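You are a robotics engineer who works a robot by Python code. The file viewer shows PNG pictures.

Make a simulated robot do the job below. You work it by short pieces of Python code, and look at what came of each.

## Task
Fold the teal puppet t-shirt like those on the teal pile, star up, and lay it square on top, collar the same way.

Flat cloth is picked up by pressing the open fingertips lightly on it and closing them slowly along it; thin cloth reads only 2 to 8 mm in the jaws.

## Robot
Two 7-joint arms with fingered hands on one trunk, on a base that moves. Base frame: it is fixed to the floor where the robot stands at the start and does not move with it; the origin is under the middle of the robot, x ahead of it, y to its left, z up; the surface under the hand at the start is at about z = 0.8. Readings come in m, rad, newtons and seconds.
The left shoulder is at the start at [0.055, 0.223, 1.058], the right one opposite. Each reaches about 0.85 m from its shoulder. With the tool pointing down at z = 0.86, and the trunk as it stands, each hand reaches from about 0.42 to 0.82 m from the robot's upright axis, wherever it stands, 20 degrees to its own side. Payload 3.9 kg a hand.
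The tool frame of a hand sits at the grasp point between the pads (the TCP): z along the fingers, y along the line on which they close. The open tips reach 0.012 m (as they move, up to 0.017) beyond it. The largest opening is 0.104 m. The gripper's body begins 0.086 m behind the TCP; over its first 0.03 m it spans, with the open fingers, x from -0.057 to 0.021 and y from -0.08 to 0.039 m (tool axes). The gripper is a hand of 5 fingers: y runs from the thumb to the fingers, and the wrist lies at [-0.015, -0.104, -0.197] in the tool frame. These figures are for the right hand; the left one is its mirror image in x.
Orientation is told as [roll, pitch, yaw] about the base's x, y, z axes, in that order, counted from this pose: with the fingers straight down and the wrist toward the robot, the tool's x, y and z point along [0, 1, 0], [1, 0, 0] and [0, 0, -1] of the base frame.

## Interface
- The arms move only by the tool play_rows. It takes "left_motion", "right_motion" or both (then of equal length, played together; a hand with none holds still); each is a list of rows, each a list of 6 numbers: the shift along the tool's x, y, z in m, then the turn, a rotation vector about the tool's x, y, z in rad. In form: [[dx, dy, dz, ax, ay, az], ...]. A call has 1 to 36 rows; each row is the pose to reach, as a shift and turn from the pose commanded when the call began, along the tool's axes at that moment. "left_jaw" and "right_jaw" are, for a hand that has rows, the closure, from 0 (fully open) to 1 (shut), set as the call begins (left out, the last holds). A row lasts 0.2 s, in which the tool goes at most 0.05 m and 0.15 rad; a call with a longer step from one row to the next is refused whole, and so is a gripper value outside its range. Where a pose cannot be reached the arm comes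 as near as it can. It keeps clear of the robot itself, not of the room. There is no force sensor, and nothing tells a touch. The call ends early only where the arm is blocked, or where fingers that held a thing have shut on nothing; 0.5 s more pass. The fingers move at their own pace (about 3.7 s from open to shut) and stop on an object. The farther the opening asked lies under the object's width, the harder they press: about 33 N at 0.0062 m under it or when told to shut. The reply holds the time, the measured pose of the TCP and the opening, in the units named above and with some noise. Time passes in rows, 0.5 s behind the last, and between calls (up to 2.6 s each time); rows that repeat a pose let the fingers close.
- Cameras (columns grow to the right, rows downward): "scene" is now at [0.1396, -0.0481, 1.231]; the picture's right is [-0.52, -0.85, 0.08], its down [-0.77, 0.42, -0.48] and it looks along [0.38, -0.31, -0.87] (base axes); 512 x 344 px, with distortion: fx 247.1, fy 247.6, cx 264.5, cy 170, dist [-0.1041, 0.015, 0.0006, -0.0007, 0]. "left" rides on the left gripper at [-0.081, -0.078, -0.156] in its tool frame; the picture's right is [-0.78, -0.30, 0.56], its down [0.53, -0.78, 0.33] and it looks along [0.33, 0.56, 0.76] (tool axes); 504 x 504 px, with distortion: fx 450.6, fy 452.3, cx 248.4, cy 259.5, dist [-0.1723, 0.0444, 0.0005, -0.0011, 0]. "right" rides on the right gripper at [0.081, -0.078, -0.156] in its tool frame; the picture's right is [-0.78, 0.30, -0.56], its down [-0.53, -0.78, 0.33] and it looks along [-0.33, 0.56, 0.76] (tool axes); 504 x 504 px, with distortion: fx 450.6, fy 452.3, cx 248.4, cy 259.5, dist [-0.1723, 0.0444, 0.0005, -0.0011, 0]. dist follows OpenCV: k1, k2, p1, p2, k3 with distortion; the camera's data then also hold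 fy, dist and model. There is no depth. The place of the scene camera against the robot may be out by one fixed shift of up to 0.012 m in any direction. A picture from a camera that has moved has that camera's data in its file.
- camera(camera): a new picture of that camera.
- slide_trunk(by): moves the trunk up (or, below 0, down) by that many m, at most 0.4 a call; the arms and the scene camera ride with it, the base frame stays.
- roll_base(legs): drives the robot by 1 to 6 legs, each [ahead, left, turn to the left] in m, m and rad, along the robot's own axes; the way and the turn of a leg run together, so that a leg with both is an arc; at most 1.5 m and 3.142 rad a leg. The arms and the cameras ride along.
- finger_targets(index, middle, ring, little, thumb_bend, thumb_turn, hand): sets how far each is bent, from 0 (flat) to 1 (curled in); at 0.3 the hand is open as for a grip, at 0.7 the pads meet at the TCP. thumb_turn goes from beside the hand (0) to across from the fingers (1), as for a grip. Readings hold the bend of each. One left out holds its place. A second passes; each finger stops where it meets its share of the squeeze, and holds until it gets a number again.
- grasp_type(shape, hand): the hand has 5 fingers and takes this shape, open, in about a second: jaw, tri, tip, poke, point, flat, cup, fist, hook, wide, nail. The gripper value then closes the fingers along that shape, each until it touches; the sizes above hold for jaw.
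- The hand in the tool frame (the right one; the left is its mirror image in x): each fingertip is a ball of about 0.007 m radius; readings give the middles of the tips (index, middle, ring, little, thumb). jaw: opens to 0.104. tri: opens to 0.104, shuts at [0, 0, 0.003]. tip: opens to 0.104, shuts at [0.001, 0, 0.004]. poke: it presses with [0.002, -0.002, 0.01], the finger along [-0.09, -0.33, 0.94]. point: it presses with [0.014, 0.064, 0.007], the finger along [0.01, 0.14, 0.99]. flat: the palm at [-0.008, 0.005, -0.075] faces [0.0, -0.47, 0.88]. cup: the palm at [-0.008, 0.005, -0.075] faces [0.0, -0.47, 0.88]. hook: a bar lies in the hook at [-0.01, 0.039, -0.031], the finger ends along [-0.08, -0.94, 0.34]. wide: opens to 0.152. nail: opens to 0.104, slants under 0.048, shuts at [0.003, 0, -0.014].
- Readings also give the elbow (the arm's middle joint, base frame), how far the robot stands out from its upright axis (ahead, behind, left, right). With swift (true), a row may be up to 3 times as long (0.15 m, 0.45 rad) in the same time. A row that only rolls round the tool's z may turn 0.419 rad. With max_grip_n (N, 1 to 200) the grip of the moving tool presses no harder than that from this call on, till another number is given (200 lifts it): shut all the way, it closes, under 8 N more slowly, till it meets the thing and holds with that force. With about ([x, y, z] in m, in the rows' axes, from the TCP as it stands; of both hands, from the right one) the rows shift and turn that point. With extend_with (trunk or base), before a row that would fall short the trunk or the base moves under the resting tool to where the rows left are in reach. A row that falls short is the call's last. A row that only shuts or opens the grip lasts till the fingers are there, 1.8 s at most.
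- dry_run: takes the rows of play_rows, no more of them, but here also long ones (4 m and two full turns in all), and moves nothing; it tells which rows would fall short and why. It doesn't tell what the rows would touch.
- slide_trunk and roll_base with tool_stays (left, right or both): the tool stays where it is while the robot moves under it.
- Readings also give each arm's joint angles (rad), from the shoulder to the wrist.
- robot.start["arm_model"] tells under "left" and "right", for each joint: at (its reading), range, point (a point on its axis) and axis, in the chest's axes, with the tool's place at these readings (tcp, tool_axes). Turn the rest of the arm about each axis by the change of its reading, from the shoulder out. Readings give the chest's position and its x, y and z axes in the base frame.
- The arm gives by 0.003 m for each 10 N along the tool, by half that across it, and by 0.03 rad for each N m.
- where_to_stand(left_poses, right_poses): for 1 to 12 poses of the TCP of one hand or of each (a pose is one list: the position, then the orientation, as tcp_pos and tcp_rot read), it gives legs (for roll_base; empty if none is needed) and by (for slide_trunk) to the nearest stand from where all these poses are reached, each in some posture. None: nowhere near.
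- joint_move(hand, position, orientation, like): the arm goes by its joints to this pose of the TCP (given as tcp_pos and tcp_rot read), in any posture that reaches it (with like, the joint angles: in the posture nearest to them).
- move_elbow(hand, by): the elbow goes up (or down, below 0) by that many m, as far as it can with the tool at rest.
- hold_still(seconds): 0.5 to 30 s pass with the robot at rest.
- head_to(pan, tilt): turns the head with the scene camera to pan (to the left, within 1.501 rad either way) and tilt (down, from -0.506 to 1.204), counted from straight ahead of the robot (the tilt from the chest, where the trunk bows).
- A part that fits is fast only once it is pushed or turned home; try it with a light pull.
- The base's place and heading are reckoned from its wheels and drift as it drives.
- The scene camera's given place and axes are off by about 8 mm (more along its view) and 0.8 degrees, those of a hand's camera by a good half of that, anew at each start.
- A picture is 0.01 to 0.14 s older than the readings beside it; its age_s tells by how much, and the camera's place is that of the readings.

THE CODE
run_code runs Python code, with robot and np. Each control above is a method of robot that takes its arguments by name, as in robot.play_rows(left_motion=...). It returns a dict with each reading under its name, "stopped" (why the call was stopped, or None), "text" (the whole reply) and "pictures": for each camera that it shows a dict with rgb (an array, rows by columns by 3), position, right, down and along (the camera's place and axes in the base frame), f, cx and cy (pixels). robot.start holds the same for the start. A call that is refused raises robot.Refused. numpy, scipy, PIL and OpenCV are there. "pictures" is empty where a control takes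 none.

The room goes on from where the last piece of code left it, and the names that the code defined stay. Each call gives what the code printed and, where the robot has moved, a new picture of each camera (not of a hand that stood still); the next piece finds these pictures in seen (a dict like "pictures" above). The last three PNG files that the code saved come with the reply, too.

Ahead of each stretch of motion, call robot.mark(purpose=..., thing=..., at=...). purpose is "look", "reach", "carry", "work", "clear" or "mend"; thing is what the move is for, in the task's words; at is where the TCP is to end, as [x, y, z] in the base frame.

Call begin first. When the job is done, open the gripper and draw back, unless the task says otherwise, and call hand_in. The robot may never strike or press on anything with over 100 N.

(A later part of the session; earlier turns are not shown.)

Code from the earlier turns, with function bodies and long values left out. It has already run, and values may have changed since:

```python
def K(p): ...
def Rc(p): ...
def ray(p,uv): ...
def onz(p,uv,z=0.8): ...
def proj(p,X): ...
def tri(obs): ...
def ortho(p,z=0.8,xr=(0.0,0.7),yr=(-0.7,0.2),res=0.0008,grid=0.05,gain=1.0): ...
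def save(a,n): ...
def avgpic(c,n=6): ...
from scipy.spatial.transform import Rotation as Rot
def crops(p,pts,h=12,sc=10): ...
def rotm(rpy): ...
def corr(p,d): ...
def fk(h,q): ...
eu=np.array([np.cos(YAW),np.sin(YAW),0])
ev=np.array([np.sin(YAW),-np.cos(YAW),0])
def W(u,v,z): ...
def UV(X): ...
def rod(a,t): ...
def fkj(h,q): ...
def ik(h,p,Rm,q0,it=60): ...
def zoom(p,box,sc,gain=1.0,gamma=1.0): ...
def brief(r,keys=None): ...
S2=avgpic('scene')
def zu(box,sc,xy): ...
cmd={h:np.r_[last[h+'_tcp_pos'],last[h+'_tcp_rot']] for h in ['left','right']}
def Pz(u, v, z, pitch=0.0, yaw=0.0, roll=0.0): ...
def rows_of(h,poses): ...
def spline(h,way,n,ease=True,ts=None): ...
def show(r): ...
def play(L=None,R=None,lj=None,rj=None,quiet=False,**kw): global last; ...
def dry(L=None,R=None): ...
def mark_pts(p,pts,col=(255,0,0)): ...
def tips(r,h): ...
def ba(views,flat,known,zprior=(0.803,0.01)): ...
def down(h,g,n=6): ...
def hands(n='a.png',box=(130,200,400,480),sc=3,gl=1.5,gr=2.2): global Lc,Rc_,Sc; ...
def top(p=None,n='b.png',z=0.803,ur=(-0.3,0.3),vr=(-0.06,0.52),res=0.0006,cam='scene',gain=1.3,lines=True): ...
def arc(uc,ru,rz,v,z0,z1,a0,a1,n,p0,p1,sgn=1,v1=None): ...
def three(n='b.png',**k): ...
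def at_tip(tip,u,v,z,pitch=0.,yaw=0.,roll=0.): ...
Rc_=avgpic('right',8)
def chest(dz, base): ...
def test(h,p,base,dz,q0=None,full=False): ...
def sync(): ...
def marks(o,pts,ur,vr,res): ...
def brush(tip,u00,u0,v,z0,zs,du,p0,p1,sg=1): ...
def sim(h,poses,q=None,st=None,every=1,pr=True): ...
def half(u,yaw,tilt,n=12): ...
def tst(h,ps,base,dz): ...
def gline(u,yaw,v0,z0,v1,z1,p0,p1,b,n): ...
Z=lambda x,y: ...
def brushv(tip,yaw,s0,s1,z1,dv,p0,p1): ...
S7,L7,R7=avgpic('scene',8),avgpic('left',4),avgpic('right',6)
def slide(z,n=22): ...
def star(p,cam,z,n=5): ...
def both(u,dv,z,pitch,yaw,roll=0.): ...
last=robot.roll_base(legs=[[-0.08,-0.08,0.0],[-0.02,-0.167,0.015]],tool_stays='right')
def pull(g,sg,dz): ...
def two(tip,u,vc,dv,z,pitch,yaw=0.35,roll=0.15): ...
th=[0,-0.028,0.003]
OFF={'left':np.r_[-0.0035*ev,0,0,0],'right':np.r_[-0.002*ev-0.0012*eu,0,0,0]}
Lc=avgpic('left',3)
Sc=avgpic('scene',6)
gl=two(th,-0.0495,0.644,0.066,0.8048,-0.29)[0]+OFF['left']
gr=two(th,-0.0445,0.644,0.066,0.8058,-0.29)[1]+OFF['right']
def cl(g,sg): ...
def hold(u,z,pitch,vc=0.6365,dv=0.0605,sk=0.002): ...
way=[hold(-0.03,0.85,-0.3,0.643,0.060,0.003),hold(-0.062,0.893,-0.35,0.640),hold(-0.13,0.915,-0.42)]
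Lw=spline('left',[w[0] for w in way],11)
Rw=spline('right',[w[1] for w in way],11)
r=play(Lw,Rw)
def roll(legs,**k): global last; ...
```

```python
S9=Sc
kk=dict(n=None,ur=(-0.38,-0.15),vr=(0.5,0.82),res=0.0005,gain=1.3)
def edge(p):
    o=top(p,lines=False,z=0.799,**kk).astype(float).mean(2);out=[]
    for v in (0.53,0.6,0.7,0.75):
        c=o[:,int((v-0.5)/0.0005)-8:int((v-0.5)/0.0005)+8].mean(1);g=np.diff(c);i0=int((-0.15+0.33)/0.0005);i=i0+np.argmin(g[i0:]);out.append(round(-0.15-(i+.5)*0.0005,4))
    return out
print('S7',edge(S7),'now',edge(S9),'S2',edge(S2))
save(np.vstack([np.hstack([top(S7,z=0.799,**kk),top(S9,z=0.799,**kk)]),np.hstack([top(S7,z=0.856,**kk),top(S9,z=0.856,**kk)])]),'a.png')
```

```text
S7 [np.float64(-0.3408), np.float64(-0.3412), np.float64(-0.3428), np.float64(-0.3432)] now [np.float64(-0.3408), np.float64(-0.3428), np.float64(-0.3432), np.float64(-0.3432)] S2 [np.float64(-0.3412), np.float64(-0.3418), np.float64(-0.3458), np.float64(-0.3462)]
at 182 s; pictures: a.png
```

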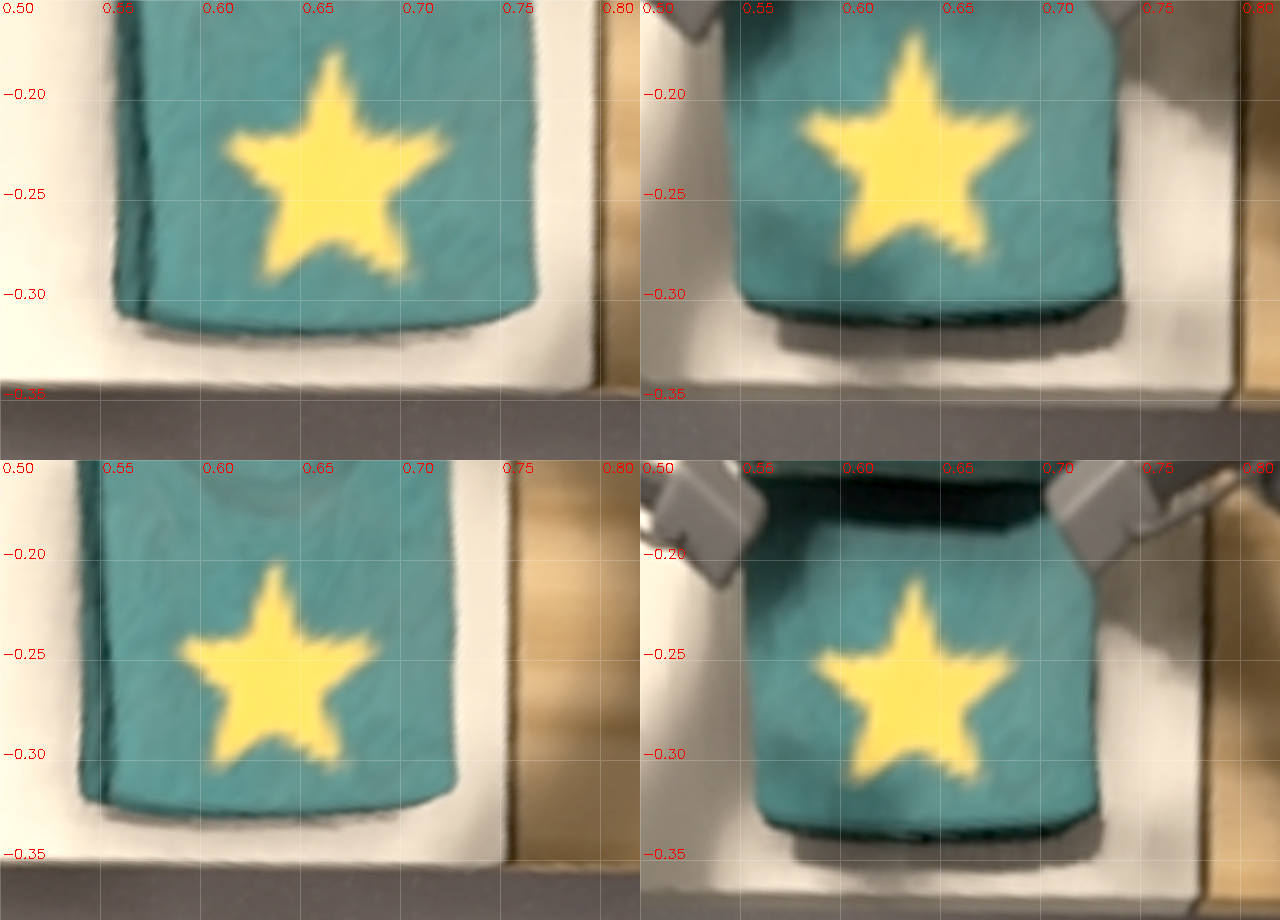

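```python
base_cmd={h:cmd[h].copy() for h in cmd}
def rel(du,dz,dp=0.,dv=0.,apart=0.):
    out=[]
    for h,sg in (('left',-1),('right',1)):
        p=cmd[h].copy();p[:3]+=du*eu+(dv+sg*apart)*ev+[0,0,dz]
        p[3:]=(Rot.from_rotvec(-ev*dp)*Rot.from_euler('xyz',p[3:])).as_euler('xyz');out.append(p)
    return out
way=[rel(0.016,0.035,0.04),rel(0.016,0.078,0.09)]
Lw=spline('left',[w[0] for w in way],7);Rw=spline('right',[w[1] for w in way],7);dry(Lw,Rw)
robot.mark(purpose='carry',thing='folded teal t-shirt onto the teal pile',at=list(W(-0.298,0.697,0.88)))
r=play(Lw,Rw)
hands();save(zoom(Sc,(160,10,340,200),5,1.5,0.7),'b.png');print([x for x in star(Sc,'scene',0.856) if abs(x[0][1]-0.64)<0.05])
```

```text
every row is in reach
left fingertips at the last pose, as now bent (base frame): [[0.312, -0.546, 0.992], [0.321, -0.53, 0.989], [0.322, -0.512, 0.989], [0.328, -0.495, 0.998], [0.299, -0.533, 0.986]]
right fingertips at the last pose, as now bent (base frame): [[0.309, -0.649, 0.991], [0.314, -0.665, 0.988], [0.313, -0.682, 0.988], [0.315, -0.7, 0.997], [0.292, -0.659, 0.984]]
t 183.5 stopped None base [-0.1952, -0.5517, -0.088] chest z 1.1549
left uvz [-0.1617  0.5754  0.994 ] err [-0.0002 -0.0035  0.0008] rot err [0.0017 0.0003 0.0019] w 0.0 bend [0.68, 0.7, 0.72, 0.72, 0.69, 1.0]
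    q [1.55, 0.808, -1.524, 2.122, 0.689, -0.965, 1.278] tips [[0.0064, 0.005], [0.0062, 0.0051], [0.0007, 0.0004], [-0.0116, 0.0041]]
right uvz [-0.1572  0.6971  0.9925] err [ 0.0009 -0.0027 -0.0009] rot err [-0.0066  0.0003  0.002 ] w 0.0 bend [0.67, 0.7, 0.72, 0.72, 0.69, 1.0]
    q [1.529, 0.815, -1.501, 2.101, 0.71, -0.946, 1.227] tips [[0.0058, 0.0051], [0.0061, 0.0049], [0.0014, -0.0001], [-0.0138, 0.0039]]
[(array([-0.2685,  0.6363]), np.float64(0.0027505370775591153), np.float64(0.042679684080289125), np.int32(510))]
at 187 s; pictures: scene, right, left, a.png, b.png
```

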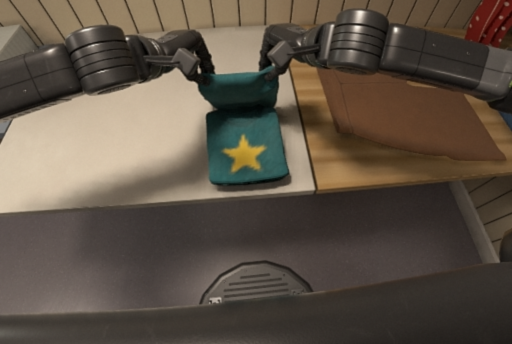

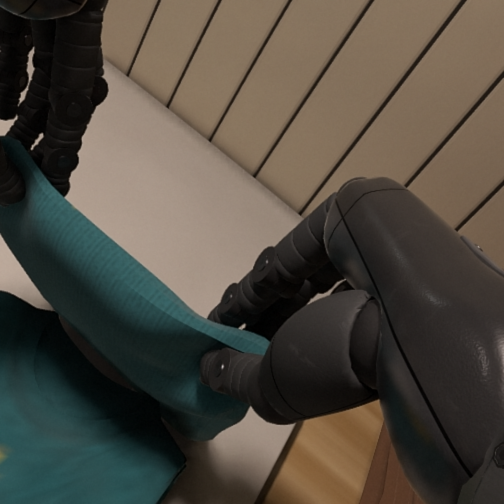

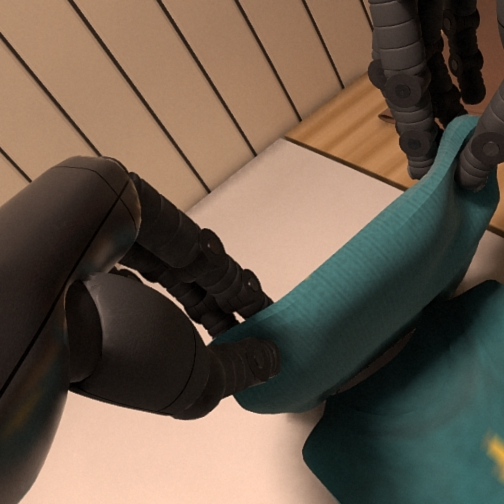

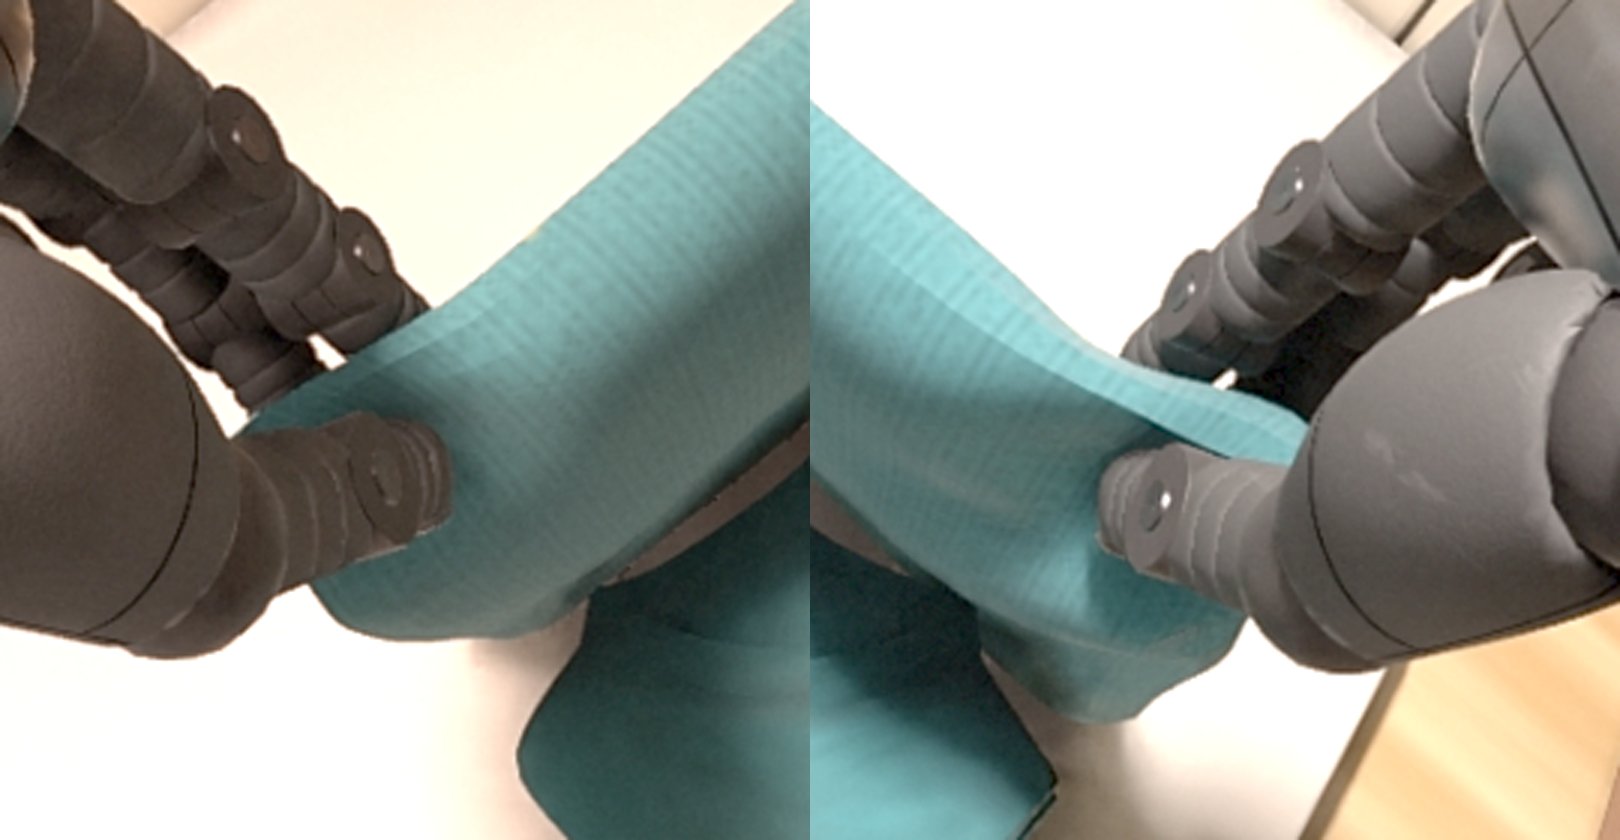

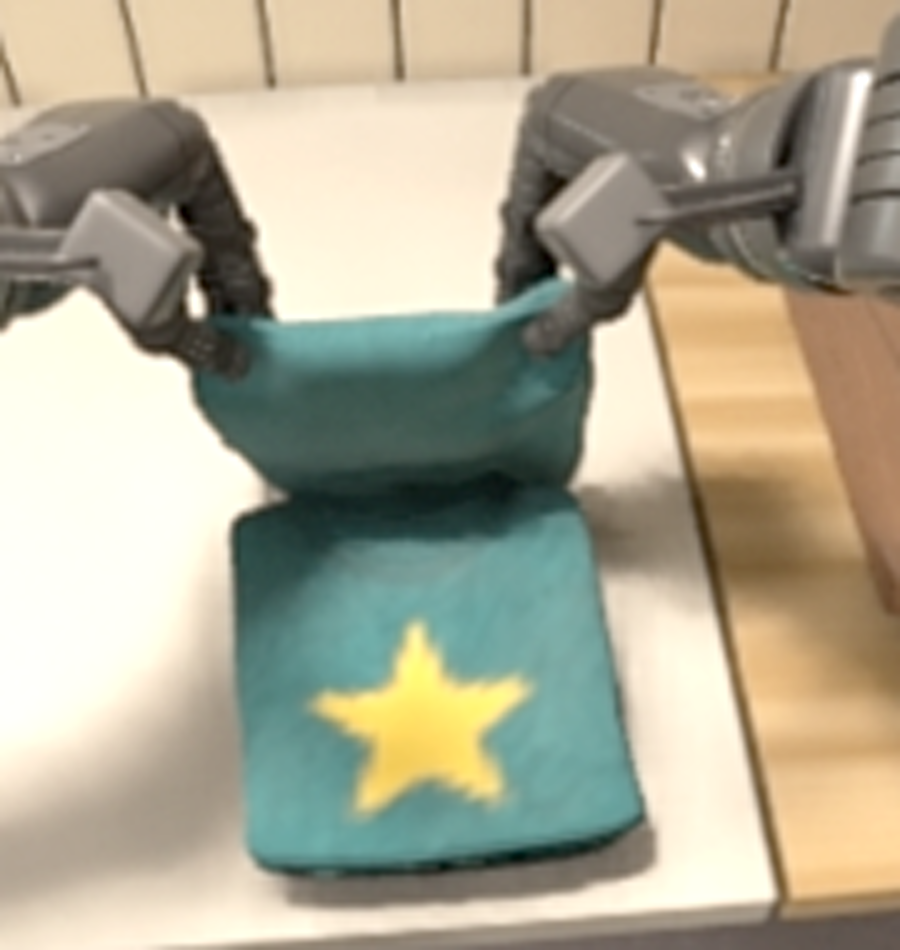

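```python
roll([[-0.05,0,0]])
hands();save(zoom(Sc,(160,0,340,190),5,1.5,0.7),'b.png');print([x for x in star(Sc,'scene',0.856) if abs(x[0][1]-0.64)<0.05])
kk=dict(n=None,z=0.856,ur=(-0.3,0.0),vr=(0.5,0.78),res=0.0005)
save(np.hstack([top(Lc,cam='left',**kk),top(Rc_,cam='right',gain=2,**kk)]),'c.png')
```

```text
t 188.8 stopped None base [-0.2464, -0.5447, -0.085] chest z 1.1549
left uvz [-0.2111  0.5751  0.9939] err [-0.0002 -0.0035  0.0008] rot err [0.0017 0.0003 0.0019] w 0.0 bend [0.68, 0.7, 0.72, 0.72, 0.69, 1.0]
    q [1.548, 0.808, -1.524, 2.121, 0.689, -0.963, 1.278] tips [[0.0064, 0.005], [0.0062, 0.0051], [0.0007, 0.0004], [-0.0116, 0.0041]]
right uvz [-0.2067  0.6969  0.993 ] err [ 0.0009 -0.0027 -0.0009] rot err [-0.0066  0.0003  0.002 ] w 0.0 bend [0.67, 0.7, 0.72, 0.72, 0.69, 1.0]
    q [1.529, 0.815, -1.501, 2.098, 0.71, -0.944, 1.225] tips [[0.0058, 0.0051], [0.0061, 0.0049], [0.0014, -0.0001], [-0.0138, 0.0039]]
[(array([-0.2684,  0.6361]), np.float64(0.007159581670175184), np.float64(0.04155083893952112), np.int32(423))]
at 190 s; pictures: scene, right, left, a.png, b.png, c.png
```

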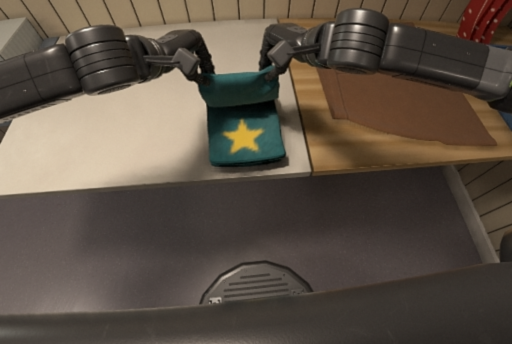

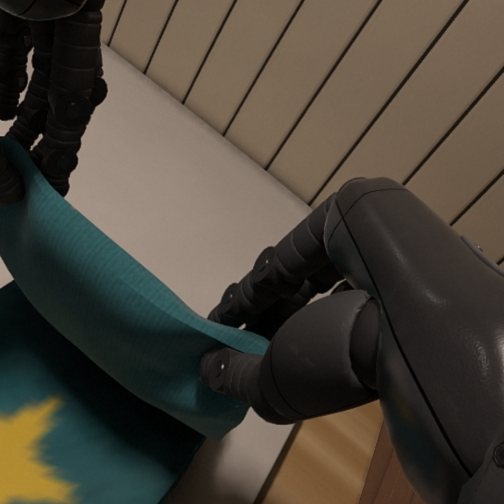

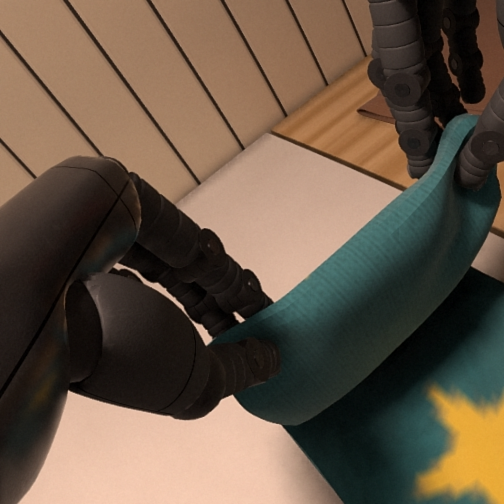

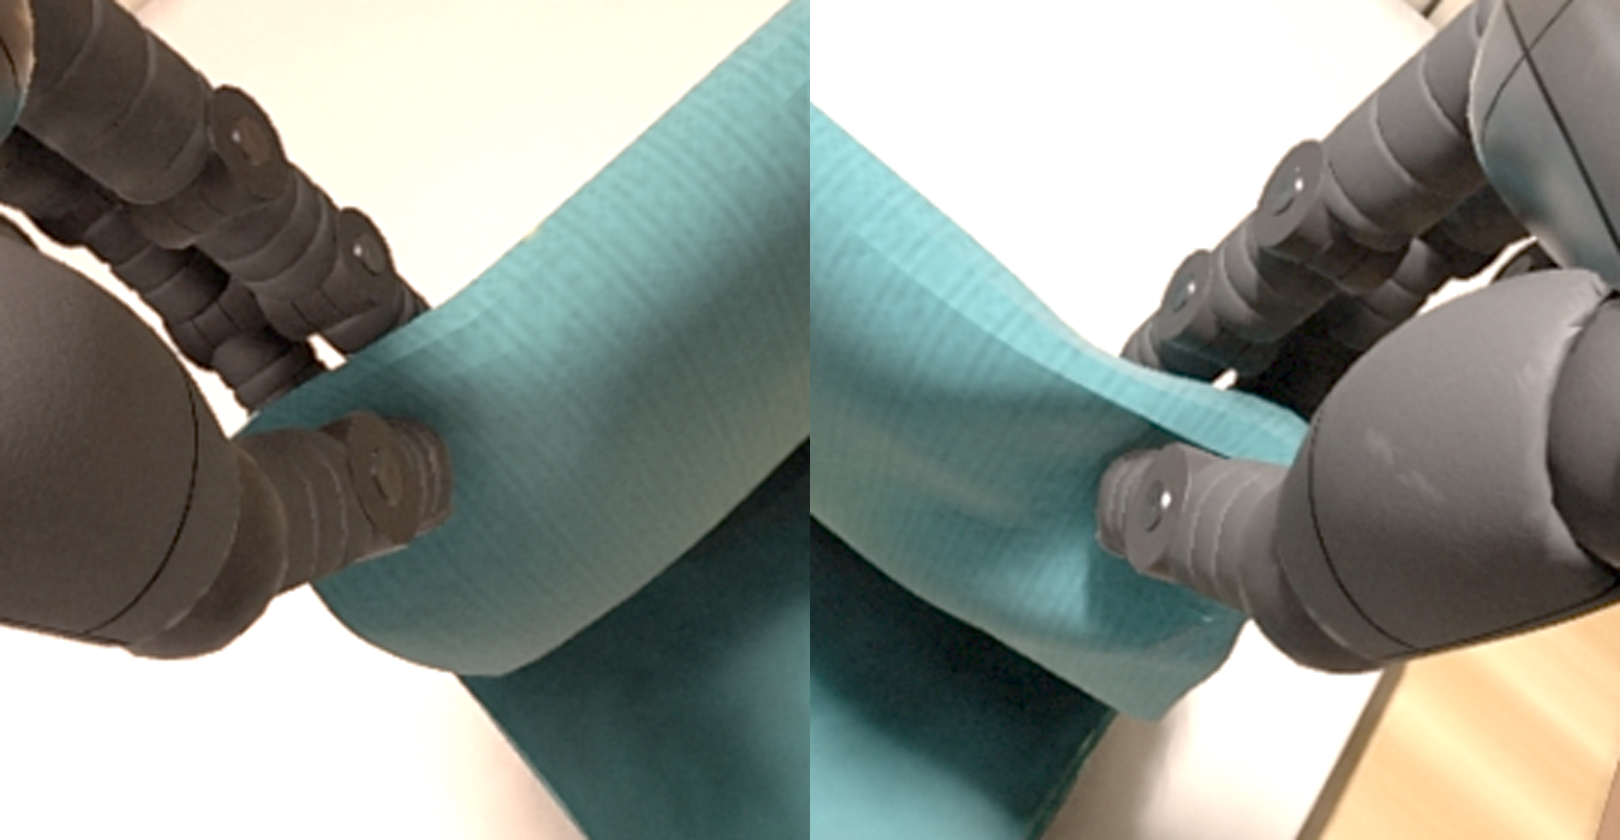

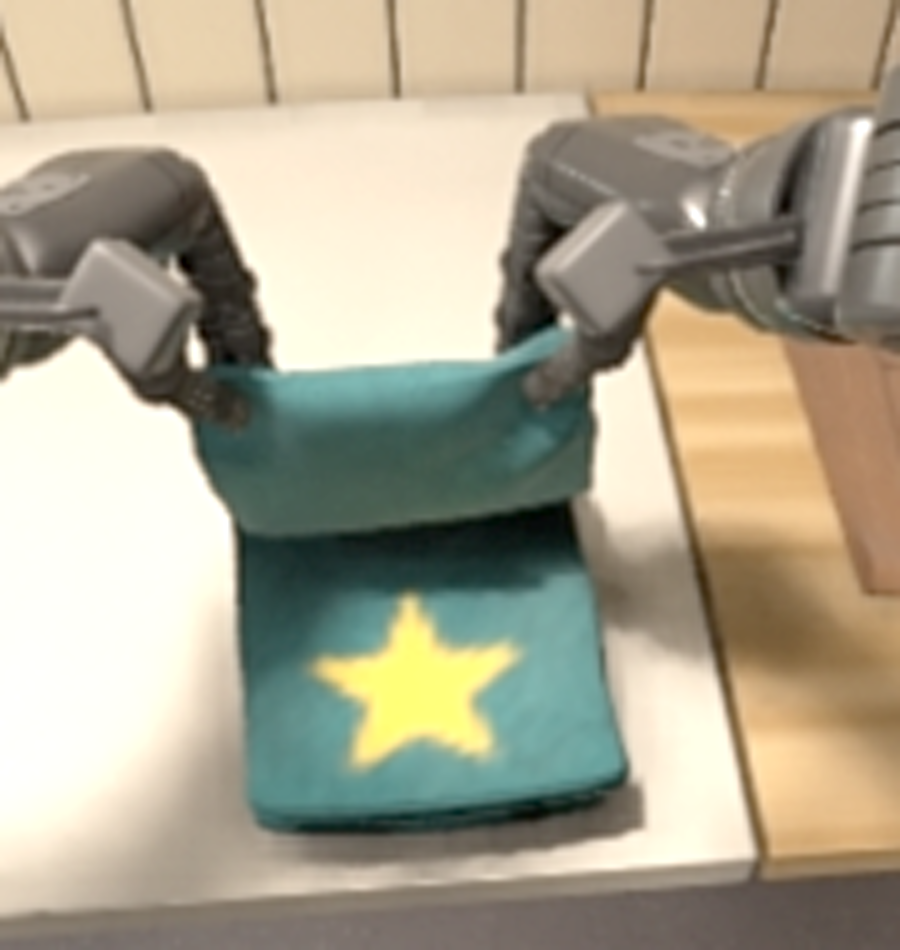

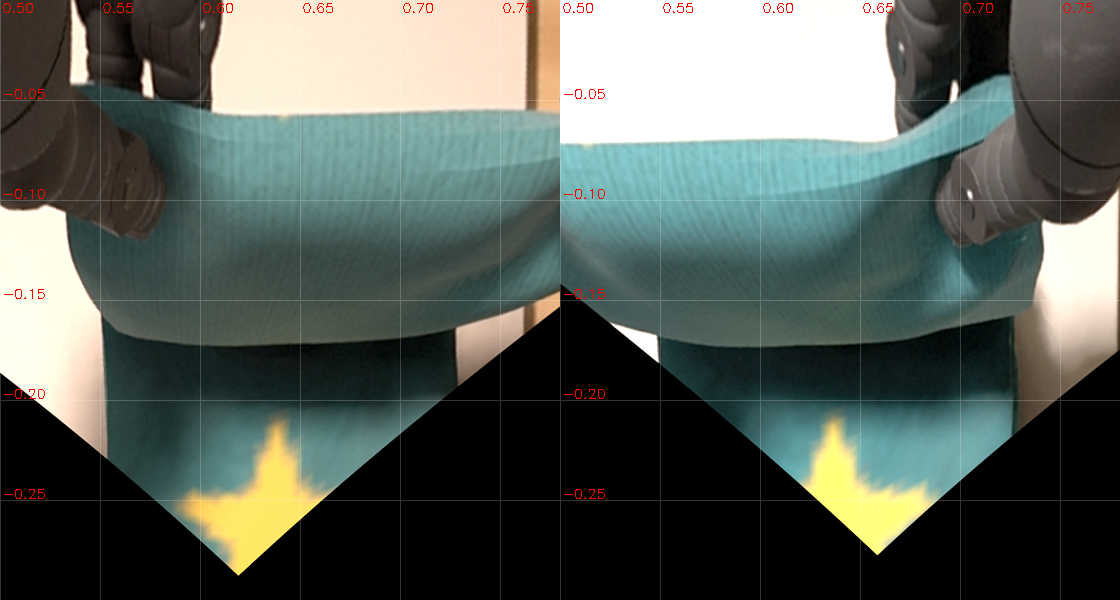

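```python
way=[rel(-0.048,-0.048,-0.06),rel(-0.081,-0.098,-0.14)]
Lw=spline('left',[w[0] for w in way],9);Rw=spline('right',[w[1] for w in way],9);dry(Lw,Rw);sim('right',Rw,every=8)
r=play(Lw,Rw)
print(r['left_elbow'],r['right_elbow'])
hands();save(zoom(Sc,(170,50,320,190),6,1.5,0.7),'b.png')
kk=dict(n=None,z=0.878,ur=(-0.36,-0.06),vr=(0.5,0.78),res=0.00055)
save(np.hstack([top(Lc,cam='left',**kk),top(Rc_,cam='right',gain=2,**kk),top(Sc,**kk)]),'c.png')
```

```text
every row is in reach
left fingertips at the last pose, as now bent (base frame): [[0.182, -0.536, 0.895], [0.191, -0.519, 0.892], [0.193, -0.502, 0.893], [0.197, -0.485, 0.902], [0.171, -0.523, 0.886]]
right fingertips at the last pose, as now bent (base frame): [[0.179, -0.638, 0.893], [0.184, -0.654, 0.891], [0.183, -0.672, 0.892], [0.184, -0.689, 0.901], [0.163, -0.648, 0.884]]
right 0 e 0.000 margin 0.39/3 elbow [-0.4541  1.0808  1.1272] wrist [-0.3519  0.7956  1.133 ] [-0.3114  0.773   1.1034]
right 8 e 0.000 margin 0.17/3 elbow [-0.4906  1.0935  1.0513] wrist [-0.4436  0.7956  1.0218] [-0.3995  0.773   0.9978]
t 192.7 stopped None base [-0.2462, -0.5447, -0.085] chest z 1.1542
left uvz [-0.2916  0.5755  0.8954] err [ 0.0003 -0.0039  0.0003] rot err [-0.0002  0.0029  0.0063] w 0.0 bend [0.68, 0.7, 0.72, 0.72, 0.69, 1.0]
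    q [1.176, 0.857, -1.628, 2.356, -0.012, -1.084, 1.529] tips [[0.0064, 0.005], [0.0062, 0.0051], [0.0007, 0.0004], [-0.0116, 0.0041]]
right uvz [-0.2864  0.6971  0.8942] err [ 0.0023 -0.003  -0.0017] rot err [-0.0018  0.0029 -0.0032] w 0.0 bend [0.67, 0.7, 0.72, 0.72, 0.69, 1.0]
    q [1.147, 0.881, -1.585, 2.337, 0.009, -1.031, 1.485] tips [[0.0058, 0.0051], [0.0061, 0.0049], [0.0014, -0.0001], [-0.0138, 0.0039]]
[0.027, -0.11, 1.052] [-0.062, -1.027, 1.049]
at 193 s; pictures: scene, right, left, a.png, b.png, c.png
```

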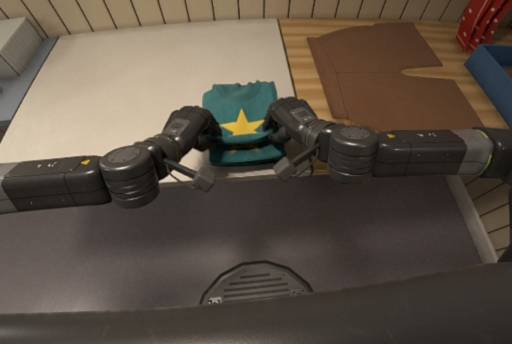

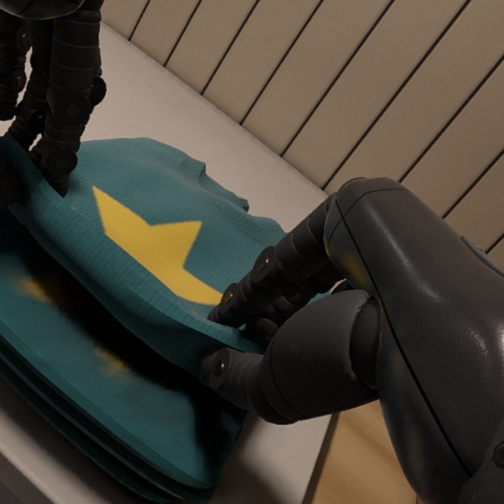

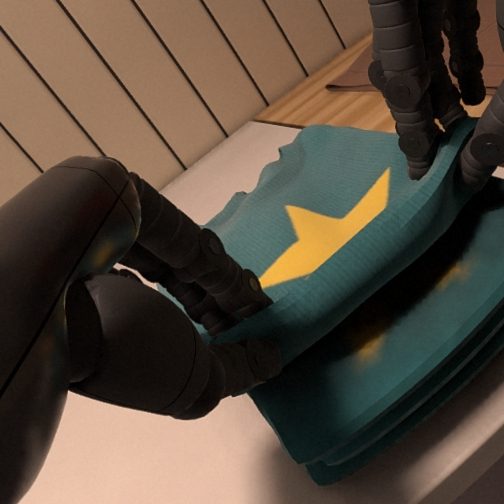

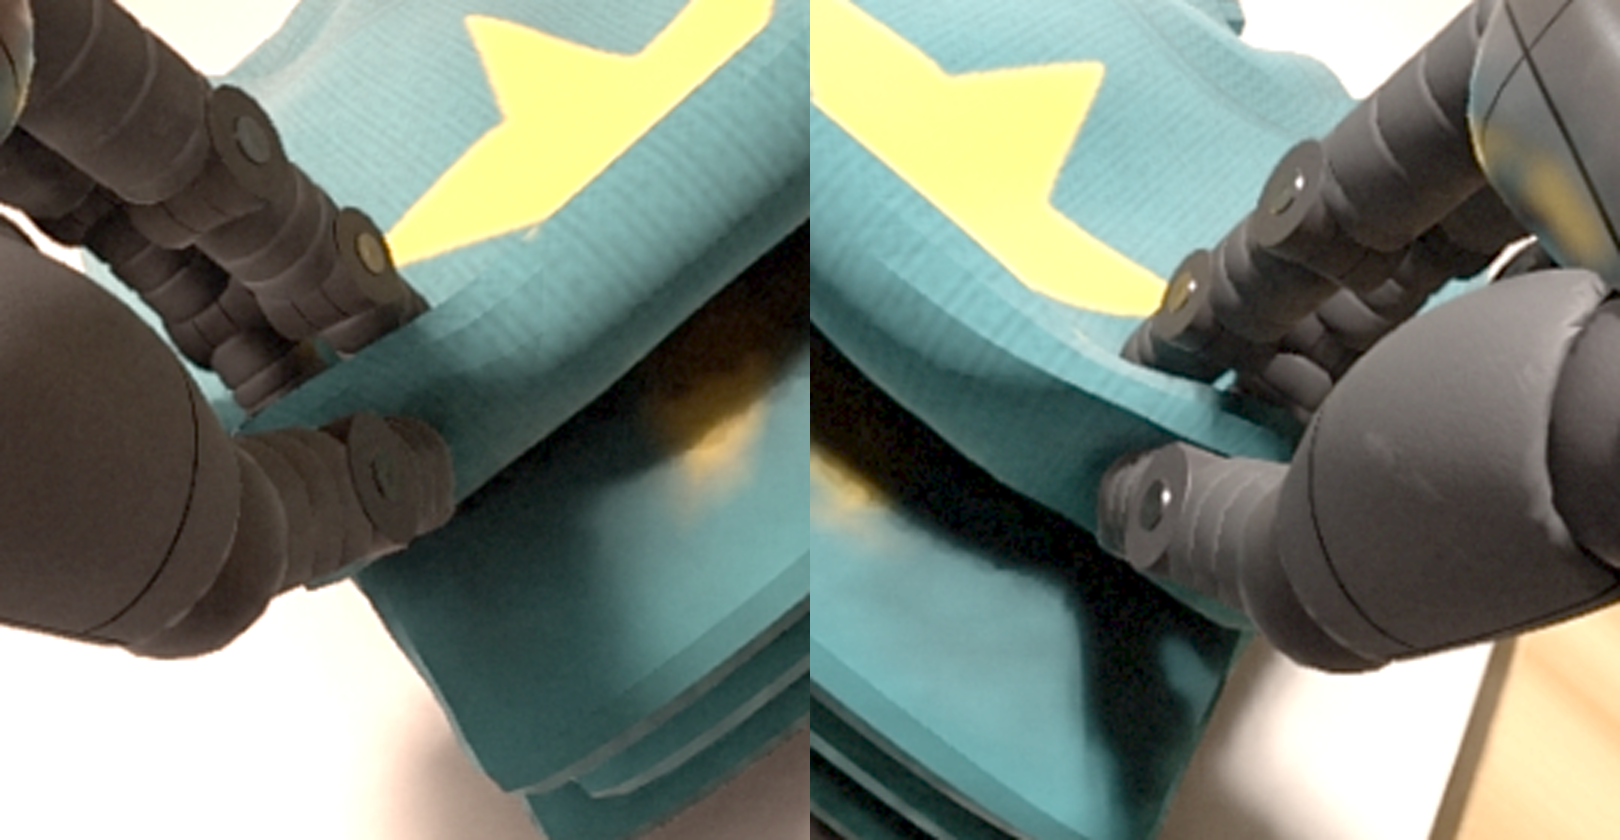

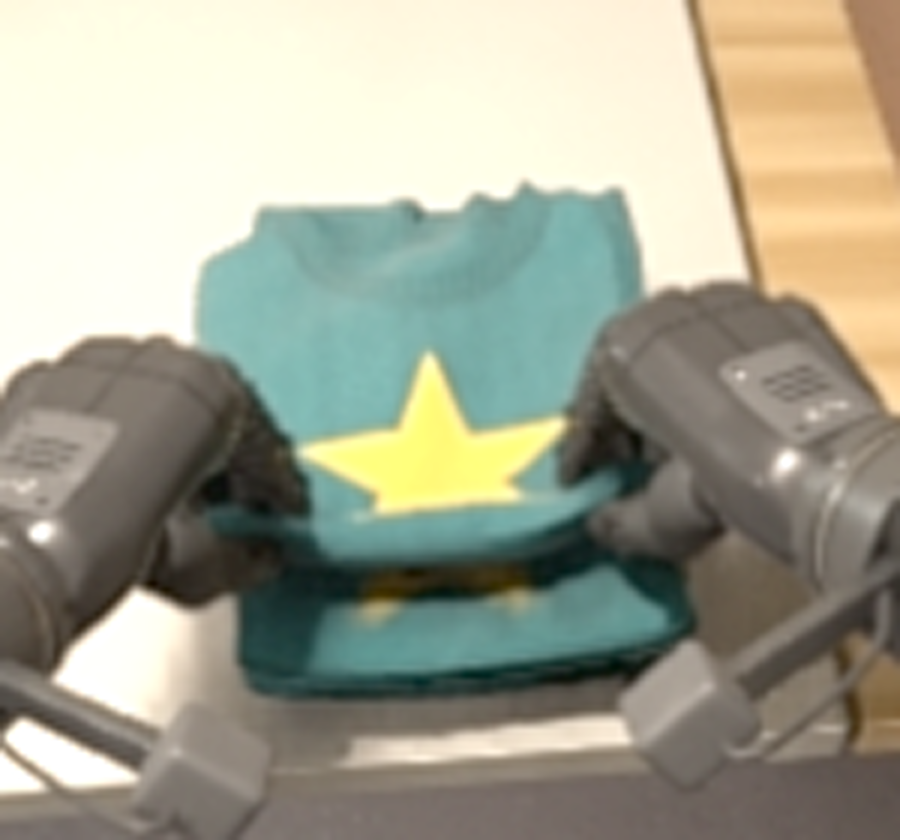

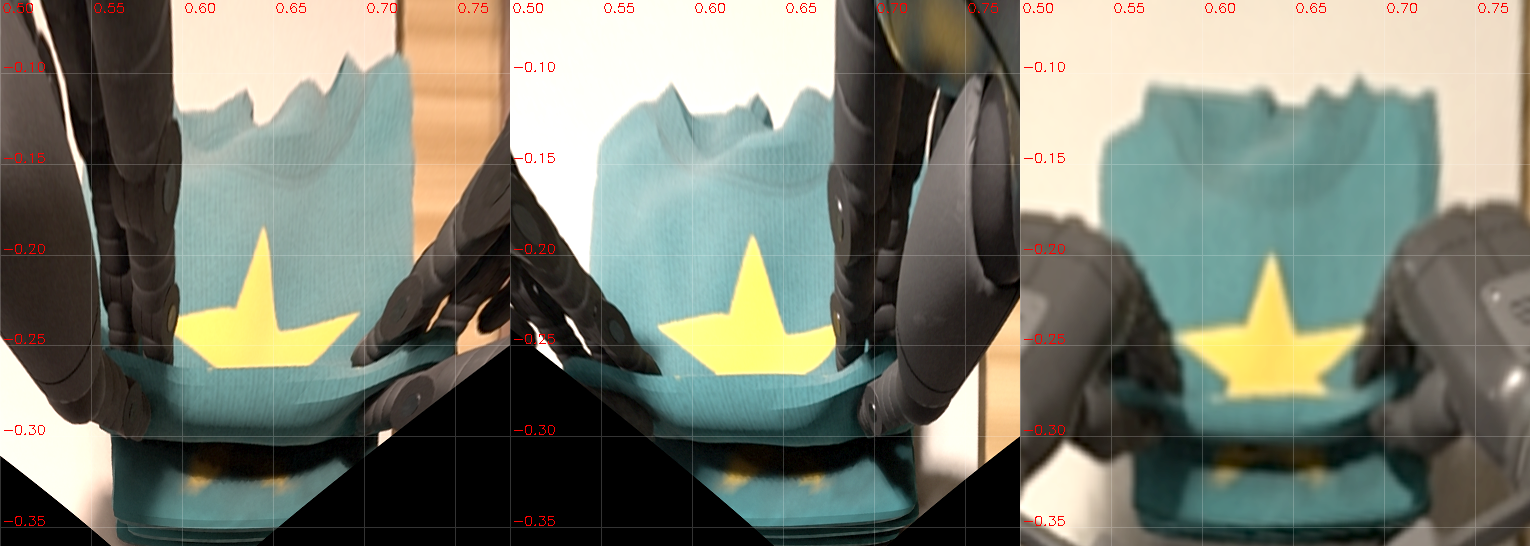

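```python
w=rel(-0.010,-0.014,-0.03)
r=play(spline('left',[w[0]],3),spline('right',[w[1]],3),quiet=True)
robot.mark(purpose='clear',thing='folded teal t-shirt',at=list(W(-0.305,0.697,0.89)))
w=rel(-0.006,0.009,0.08)
Lw=spline('left',[w[0]],7);Rw=spline('right',[w[1]],7)
r=play(Lw,Rw,lj=0.6,rj=0.6)
print(UV(tips(r,'left')),UV(tips(r,'right')))
hands();save(zoom(Sc,(170,50,320,190),6,1.5,0.7),'b.png')
save(np.hstack([top(Lc,cam='left',**kk),top(Rc_,cam='right',gain=2,**kk),top(Sc,**kk)]),'c.png')
```

```text
t 196.4 stopped None base [-0.2462, -0.5447, -0.085] chest z 1.1555
left uvz [-0.3076  0.575   0.8898] err [ 0.0003 -0.0034 -0.0003] rot err [0.003 0.001 0.004] w 0.0432 bend [0.54, 0.54, 0.54, 0.54, 0.53, 1.0]
    q [1.157, 0.862, -1.625, 2.384, 0.021, -1.108, 1.52] tips [[0.0285, 0.0042], [0.0277, 0.0039], [0.0278, 0.0007], [-0.0299, 0.0021]]
right uvz [-0.3026  0.6968  0.8891] err [ 0.0021 -0.0026 -0.0018] rot err [-0.003 -0.001 -0.003] w 0.0422 bend [0.54, 0.54, 0.54, 0.54, 0.54, 1.0]
    q [1.148, 0.885, -1.604, 2.367, 0.04, -1.058, 1.496] tips [[0.0275, 0.0037], [0.0281, 0.0042], [0.0274, -0.0002], [-0.0308, 0.0034]]
[[-0.2842  0.5906  0.8985]
 [-0.2785  0.5752  0.8962]
 [-0.2725  0.5582  0.8968]
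 [-0.2681  0.541   0.9074]
 [-0.3326  0.5664  0.8757]] [[-0.2801  0.6818  0.8978]
 [-0.2727  0.6971  0.8953]
 [-0.268   0.7142  0.8967]
 [-0.2635  0.7296  0.9055]
 [-0.3277  0.7059  0.8734]]
at 196 s; pictures: scene, right, left, a.png, b.png, c.png
```

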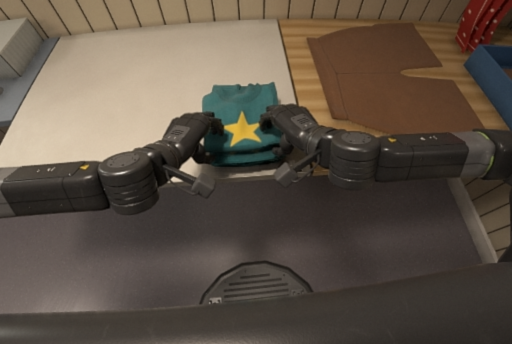

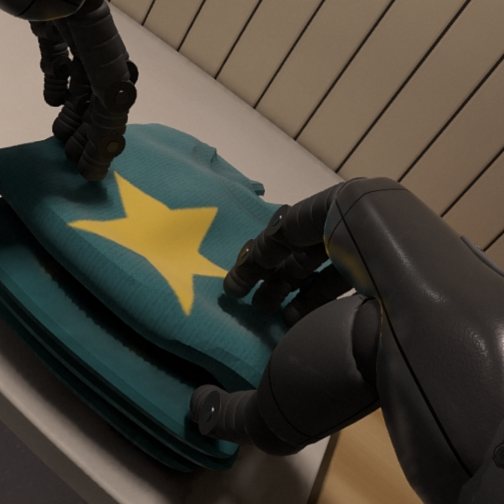

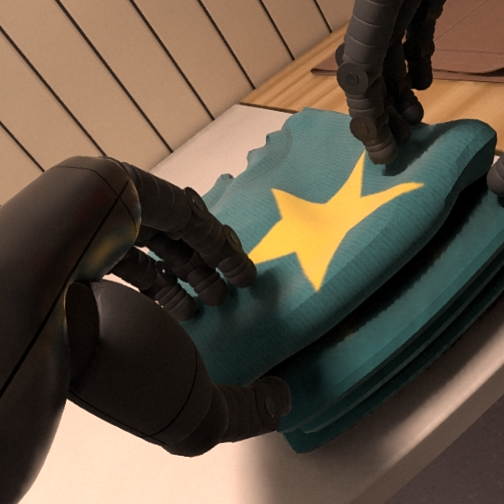

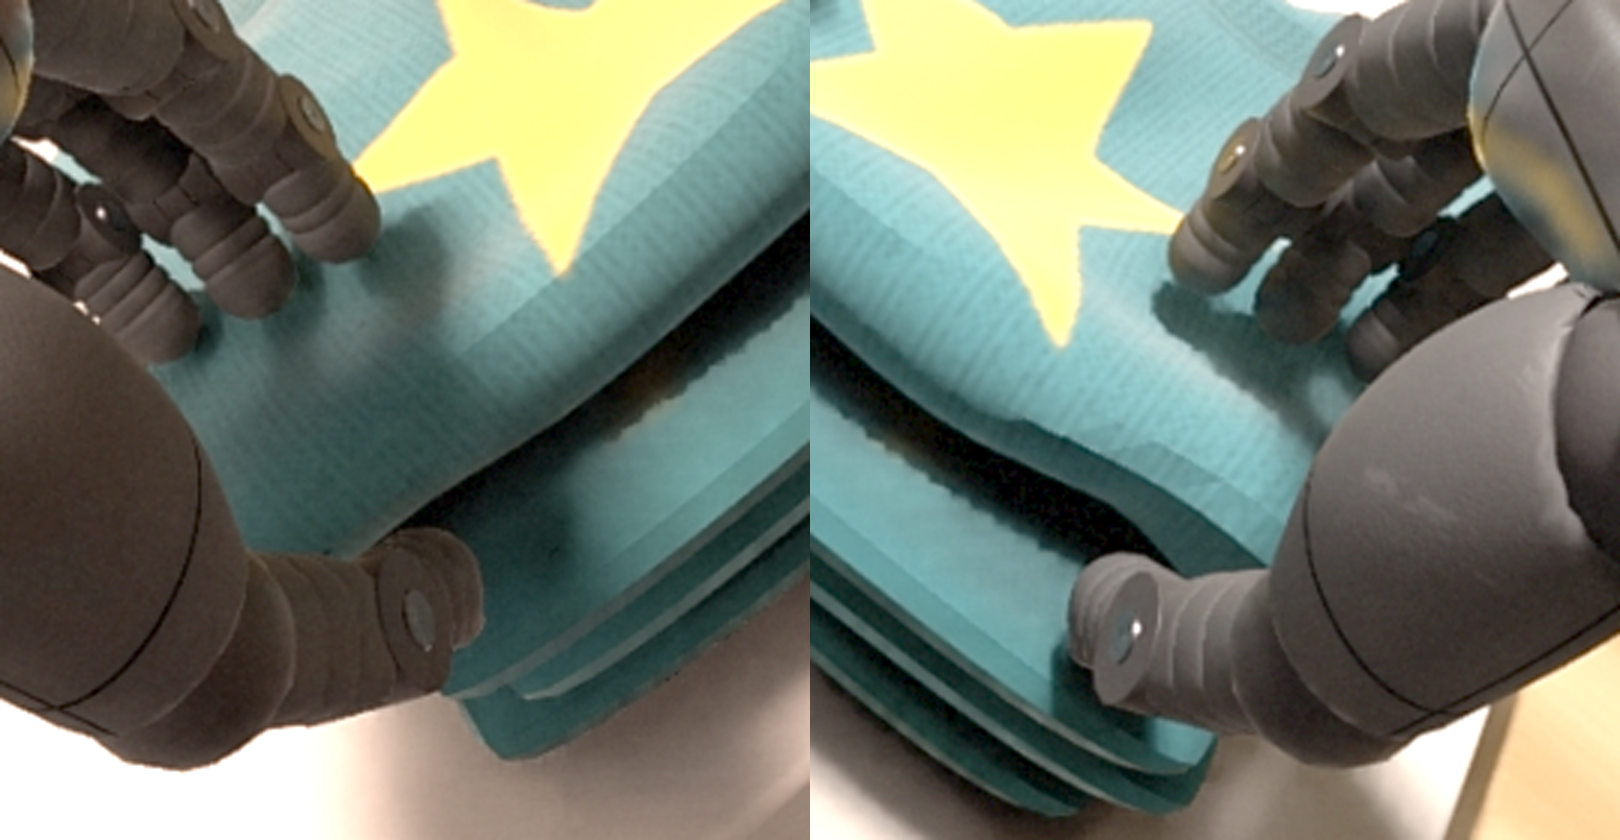

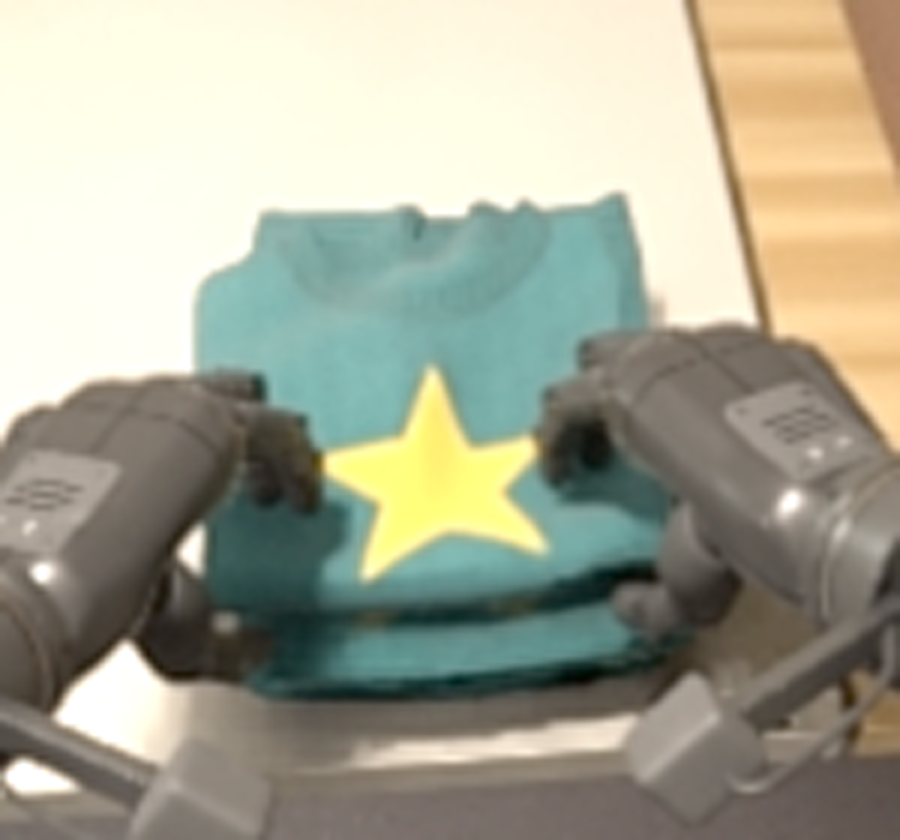

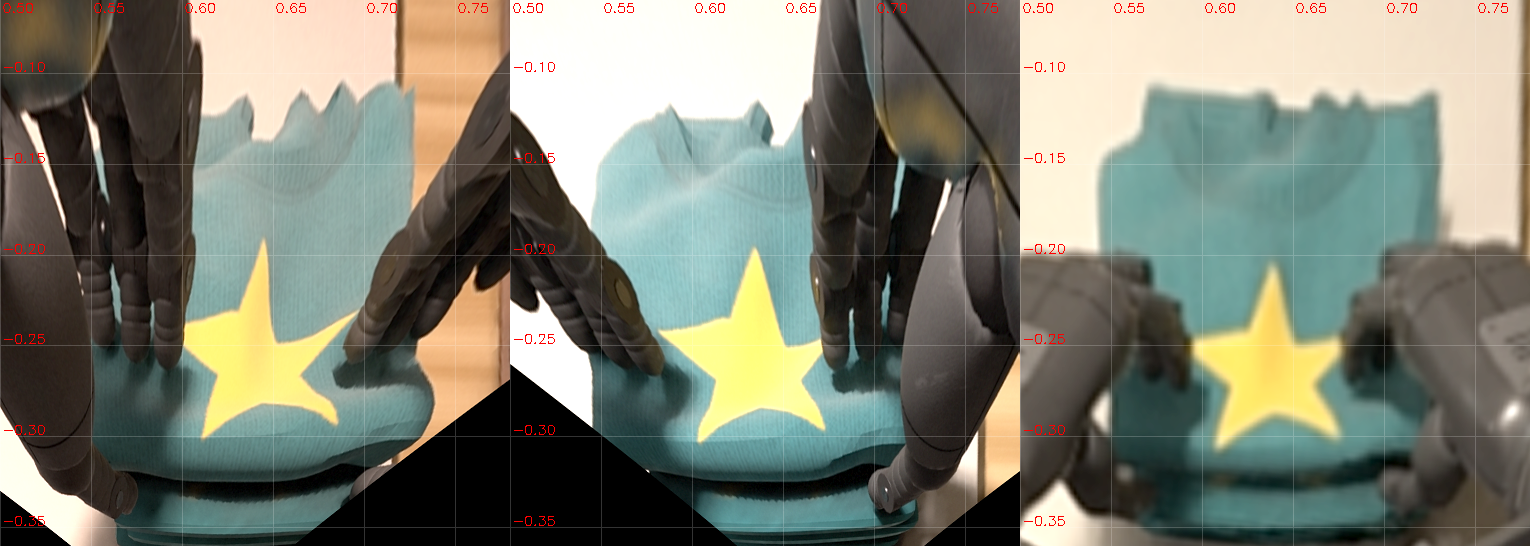

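```python
way=[rel(-0.004,0.03,0.05,apart=0.004),rel(0.02,0.085,0.15,apart=0.06)]
Lw=spline('left',[w[0] for w in way],8);Rw=spline('right',[w[1] for w in way],8);dry(Lw,Rw)
robot.mark(purpose='clear',thing='teal pile',at=list(Rw[-1][:3]))
r=play(Lw,Rw)
Lc=avgpic('left',5);Rc_=avgpic('right',5);Sc=avgpic('scene',8)
save(zoom(Sc,(180,65,310,180),8,1.5,0.7),'b.png')
kk=dict(n=None,z=0.88,ur=(-0.37,-0.06),vr=(0.5,0.78),res=0.00055)
save(np.hstack([top(Lc,cam='left',**kk),top(Rc_,cam='right',gain=2,**kk),top(Sc,**kk)]),'c.png')
save(np.hstack([zoom(Lc,(180,130,504,504),2,1.4,0.7),zoom(Rc_,(0,130,324,504),2,2,0.7)]),'a.png')
```

```text
every row is in reach
left fingertips at the last pose, as now bent (base frame): [[0.211, -0.483, 0.981], [0.218, -0.468, 0.977], [0.225, -0.452, 0.978], [0.231, -0.436, 0.987], [0.163, -0.455, 0.965]]
right fingertips at the last pose, as now bent (base frame): [[0.197, -0.693, 0.979], [0.203, -0.709, 0.976], [0.207, -0.726, 0.977], [0.21, -0.742, 0.986], [0.145, -0.712, 0.963]]
t 198.9 stopped None base [-0.2462, -0.5447, -0.085] chest z 1.1554
left uvz [-0.2878  0.5153  0.9756] err [ 0.0001 -0.0038  0.0005] rot err [-0.0026 -0.0024  0.0006] w 0.0431 bend [0.54, 0.54, 0.54, 0.54, 0.53, 1.0]
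    q [1.475, 1.091, -1.501, 2.384, 0.71, -0.948, 1.262] tips [[0.0285, 0.0042], [0.0277, 0.0039], [0.0278, 0.0007], [-0.0299, 0.0021]]
right uvz [-0.2833  0.7564  0.9745] err [ 0.0014 -0.0022 -0.0014] rot err [-0.0023 -0.0024  0.0013] w 0.042 bend [0.54, 0.54, 0.54, 0.54, 0.54, 1.0]
    q [1.449, 1.098, -1.471, 2.358, 0.74, -0.927, 1.206] tips [[0.0275, 0.0037], [0.0281, 0.0042], [0.0274, -0.0002], [-0.0292, 0.0031]]
at 199 s; pictures: scene, right, left, b.png, c.png, a.png
```

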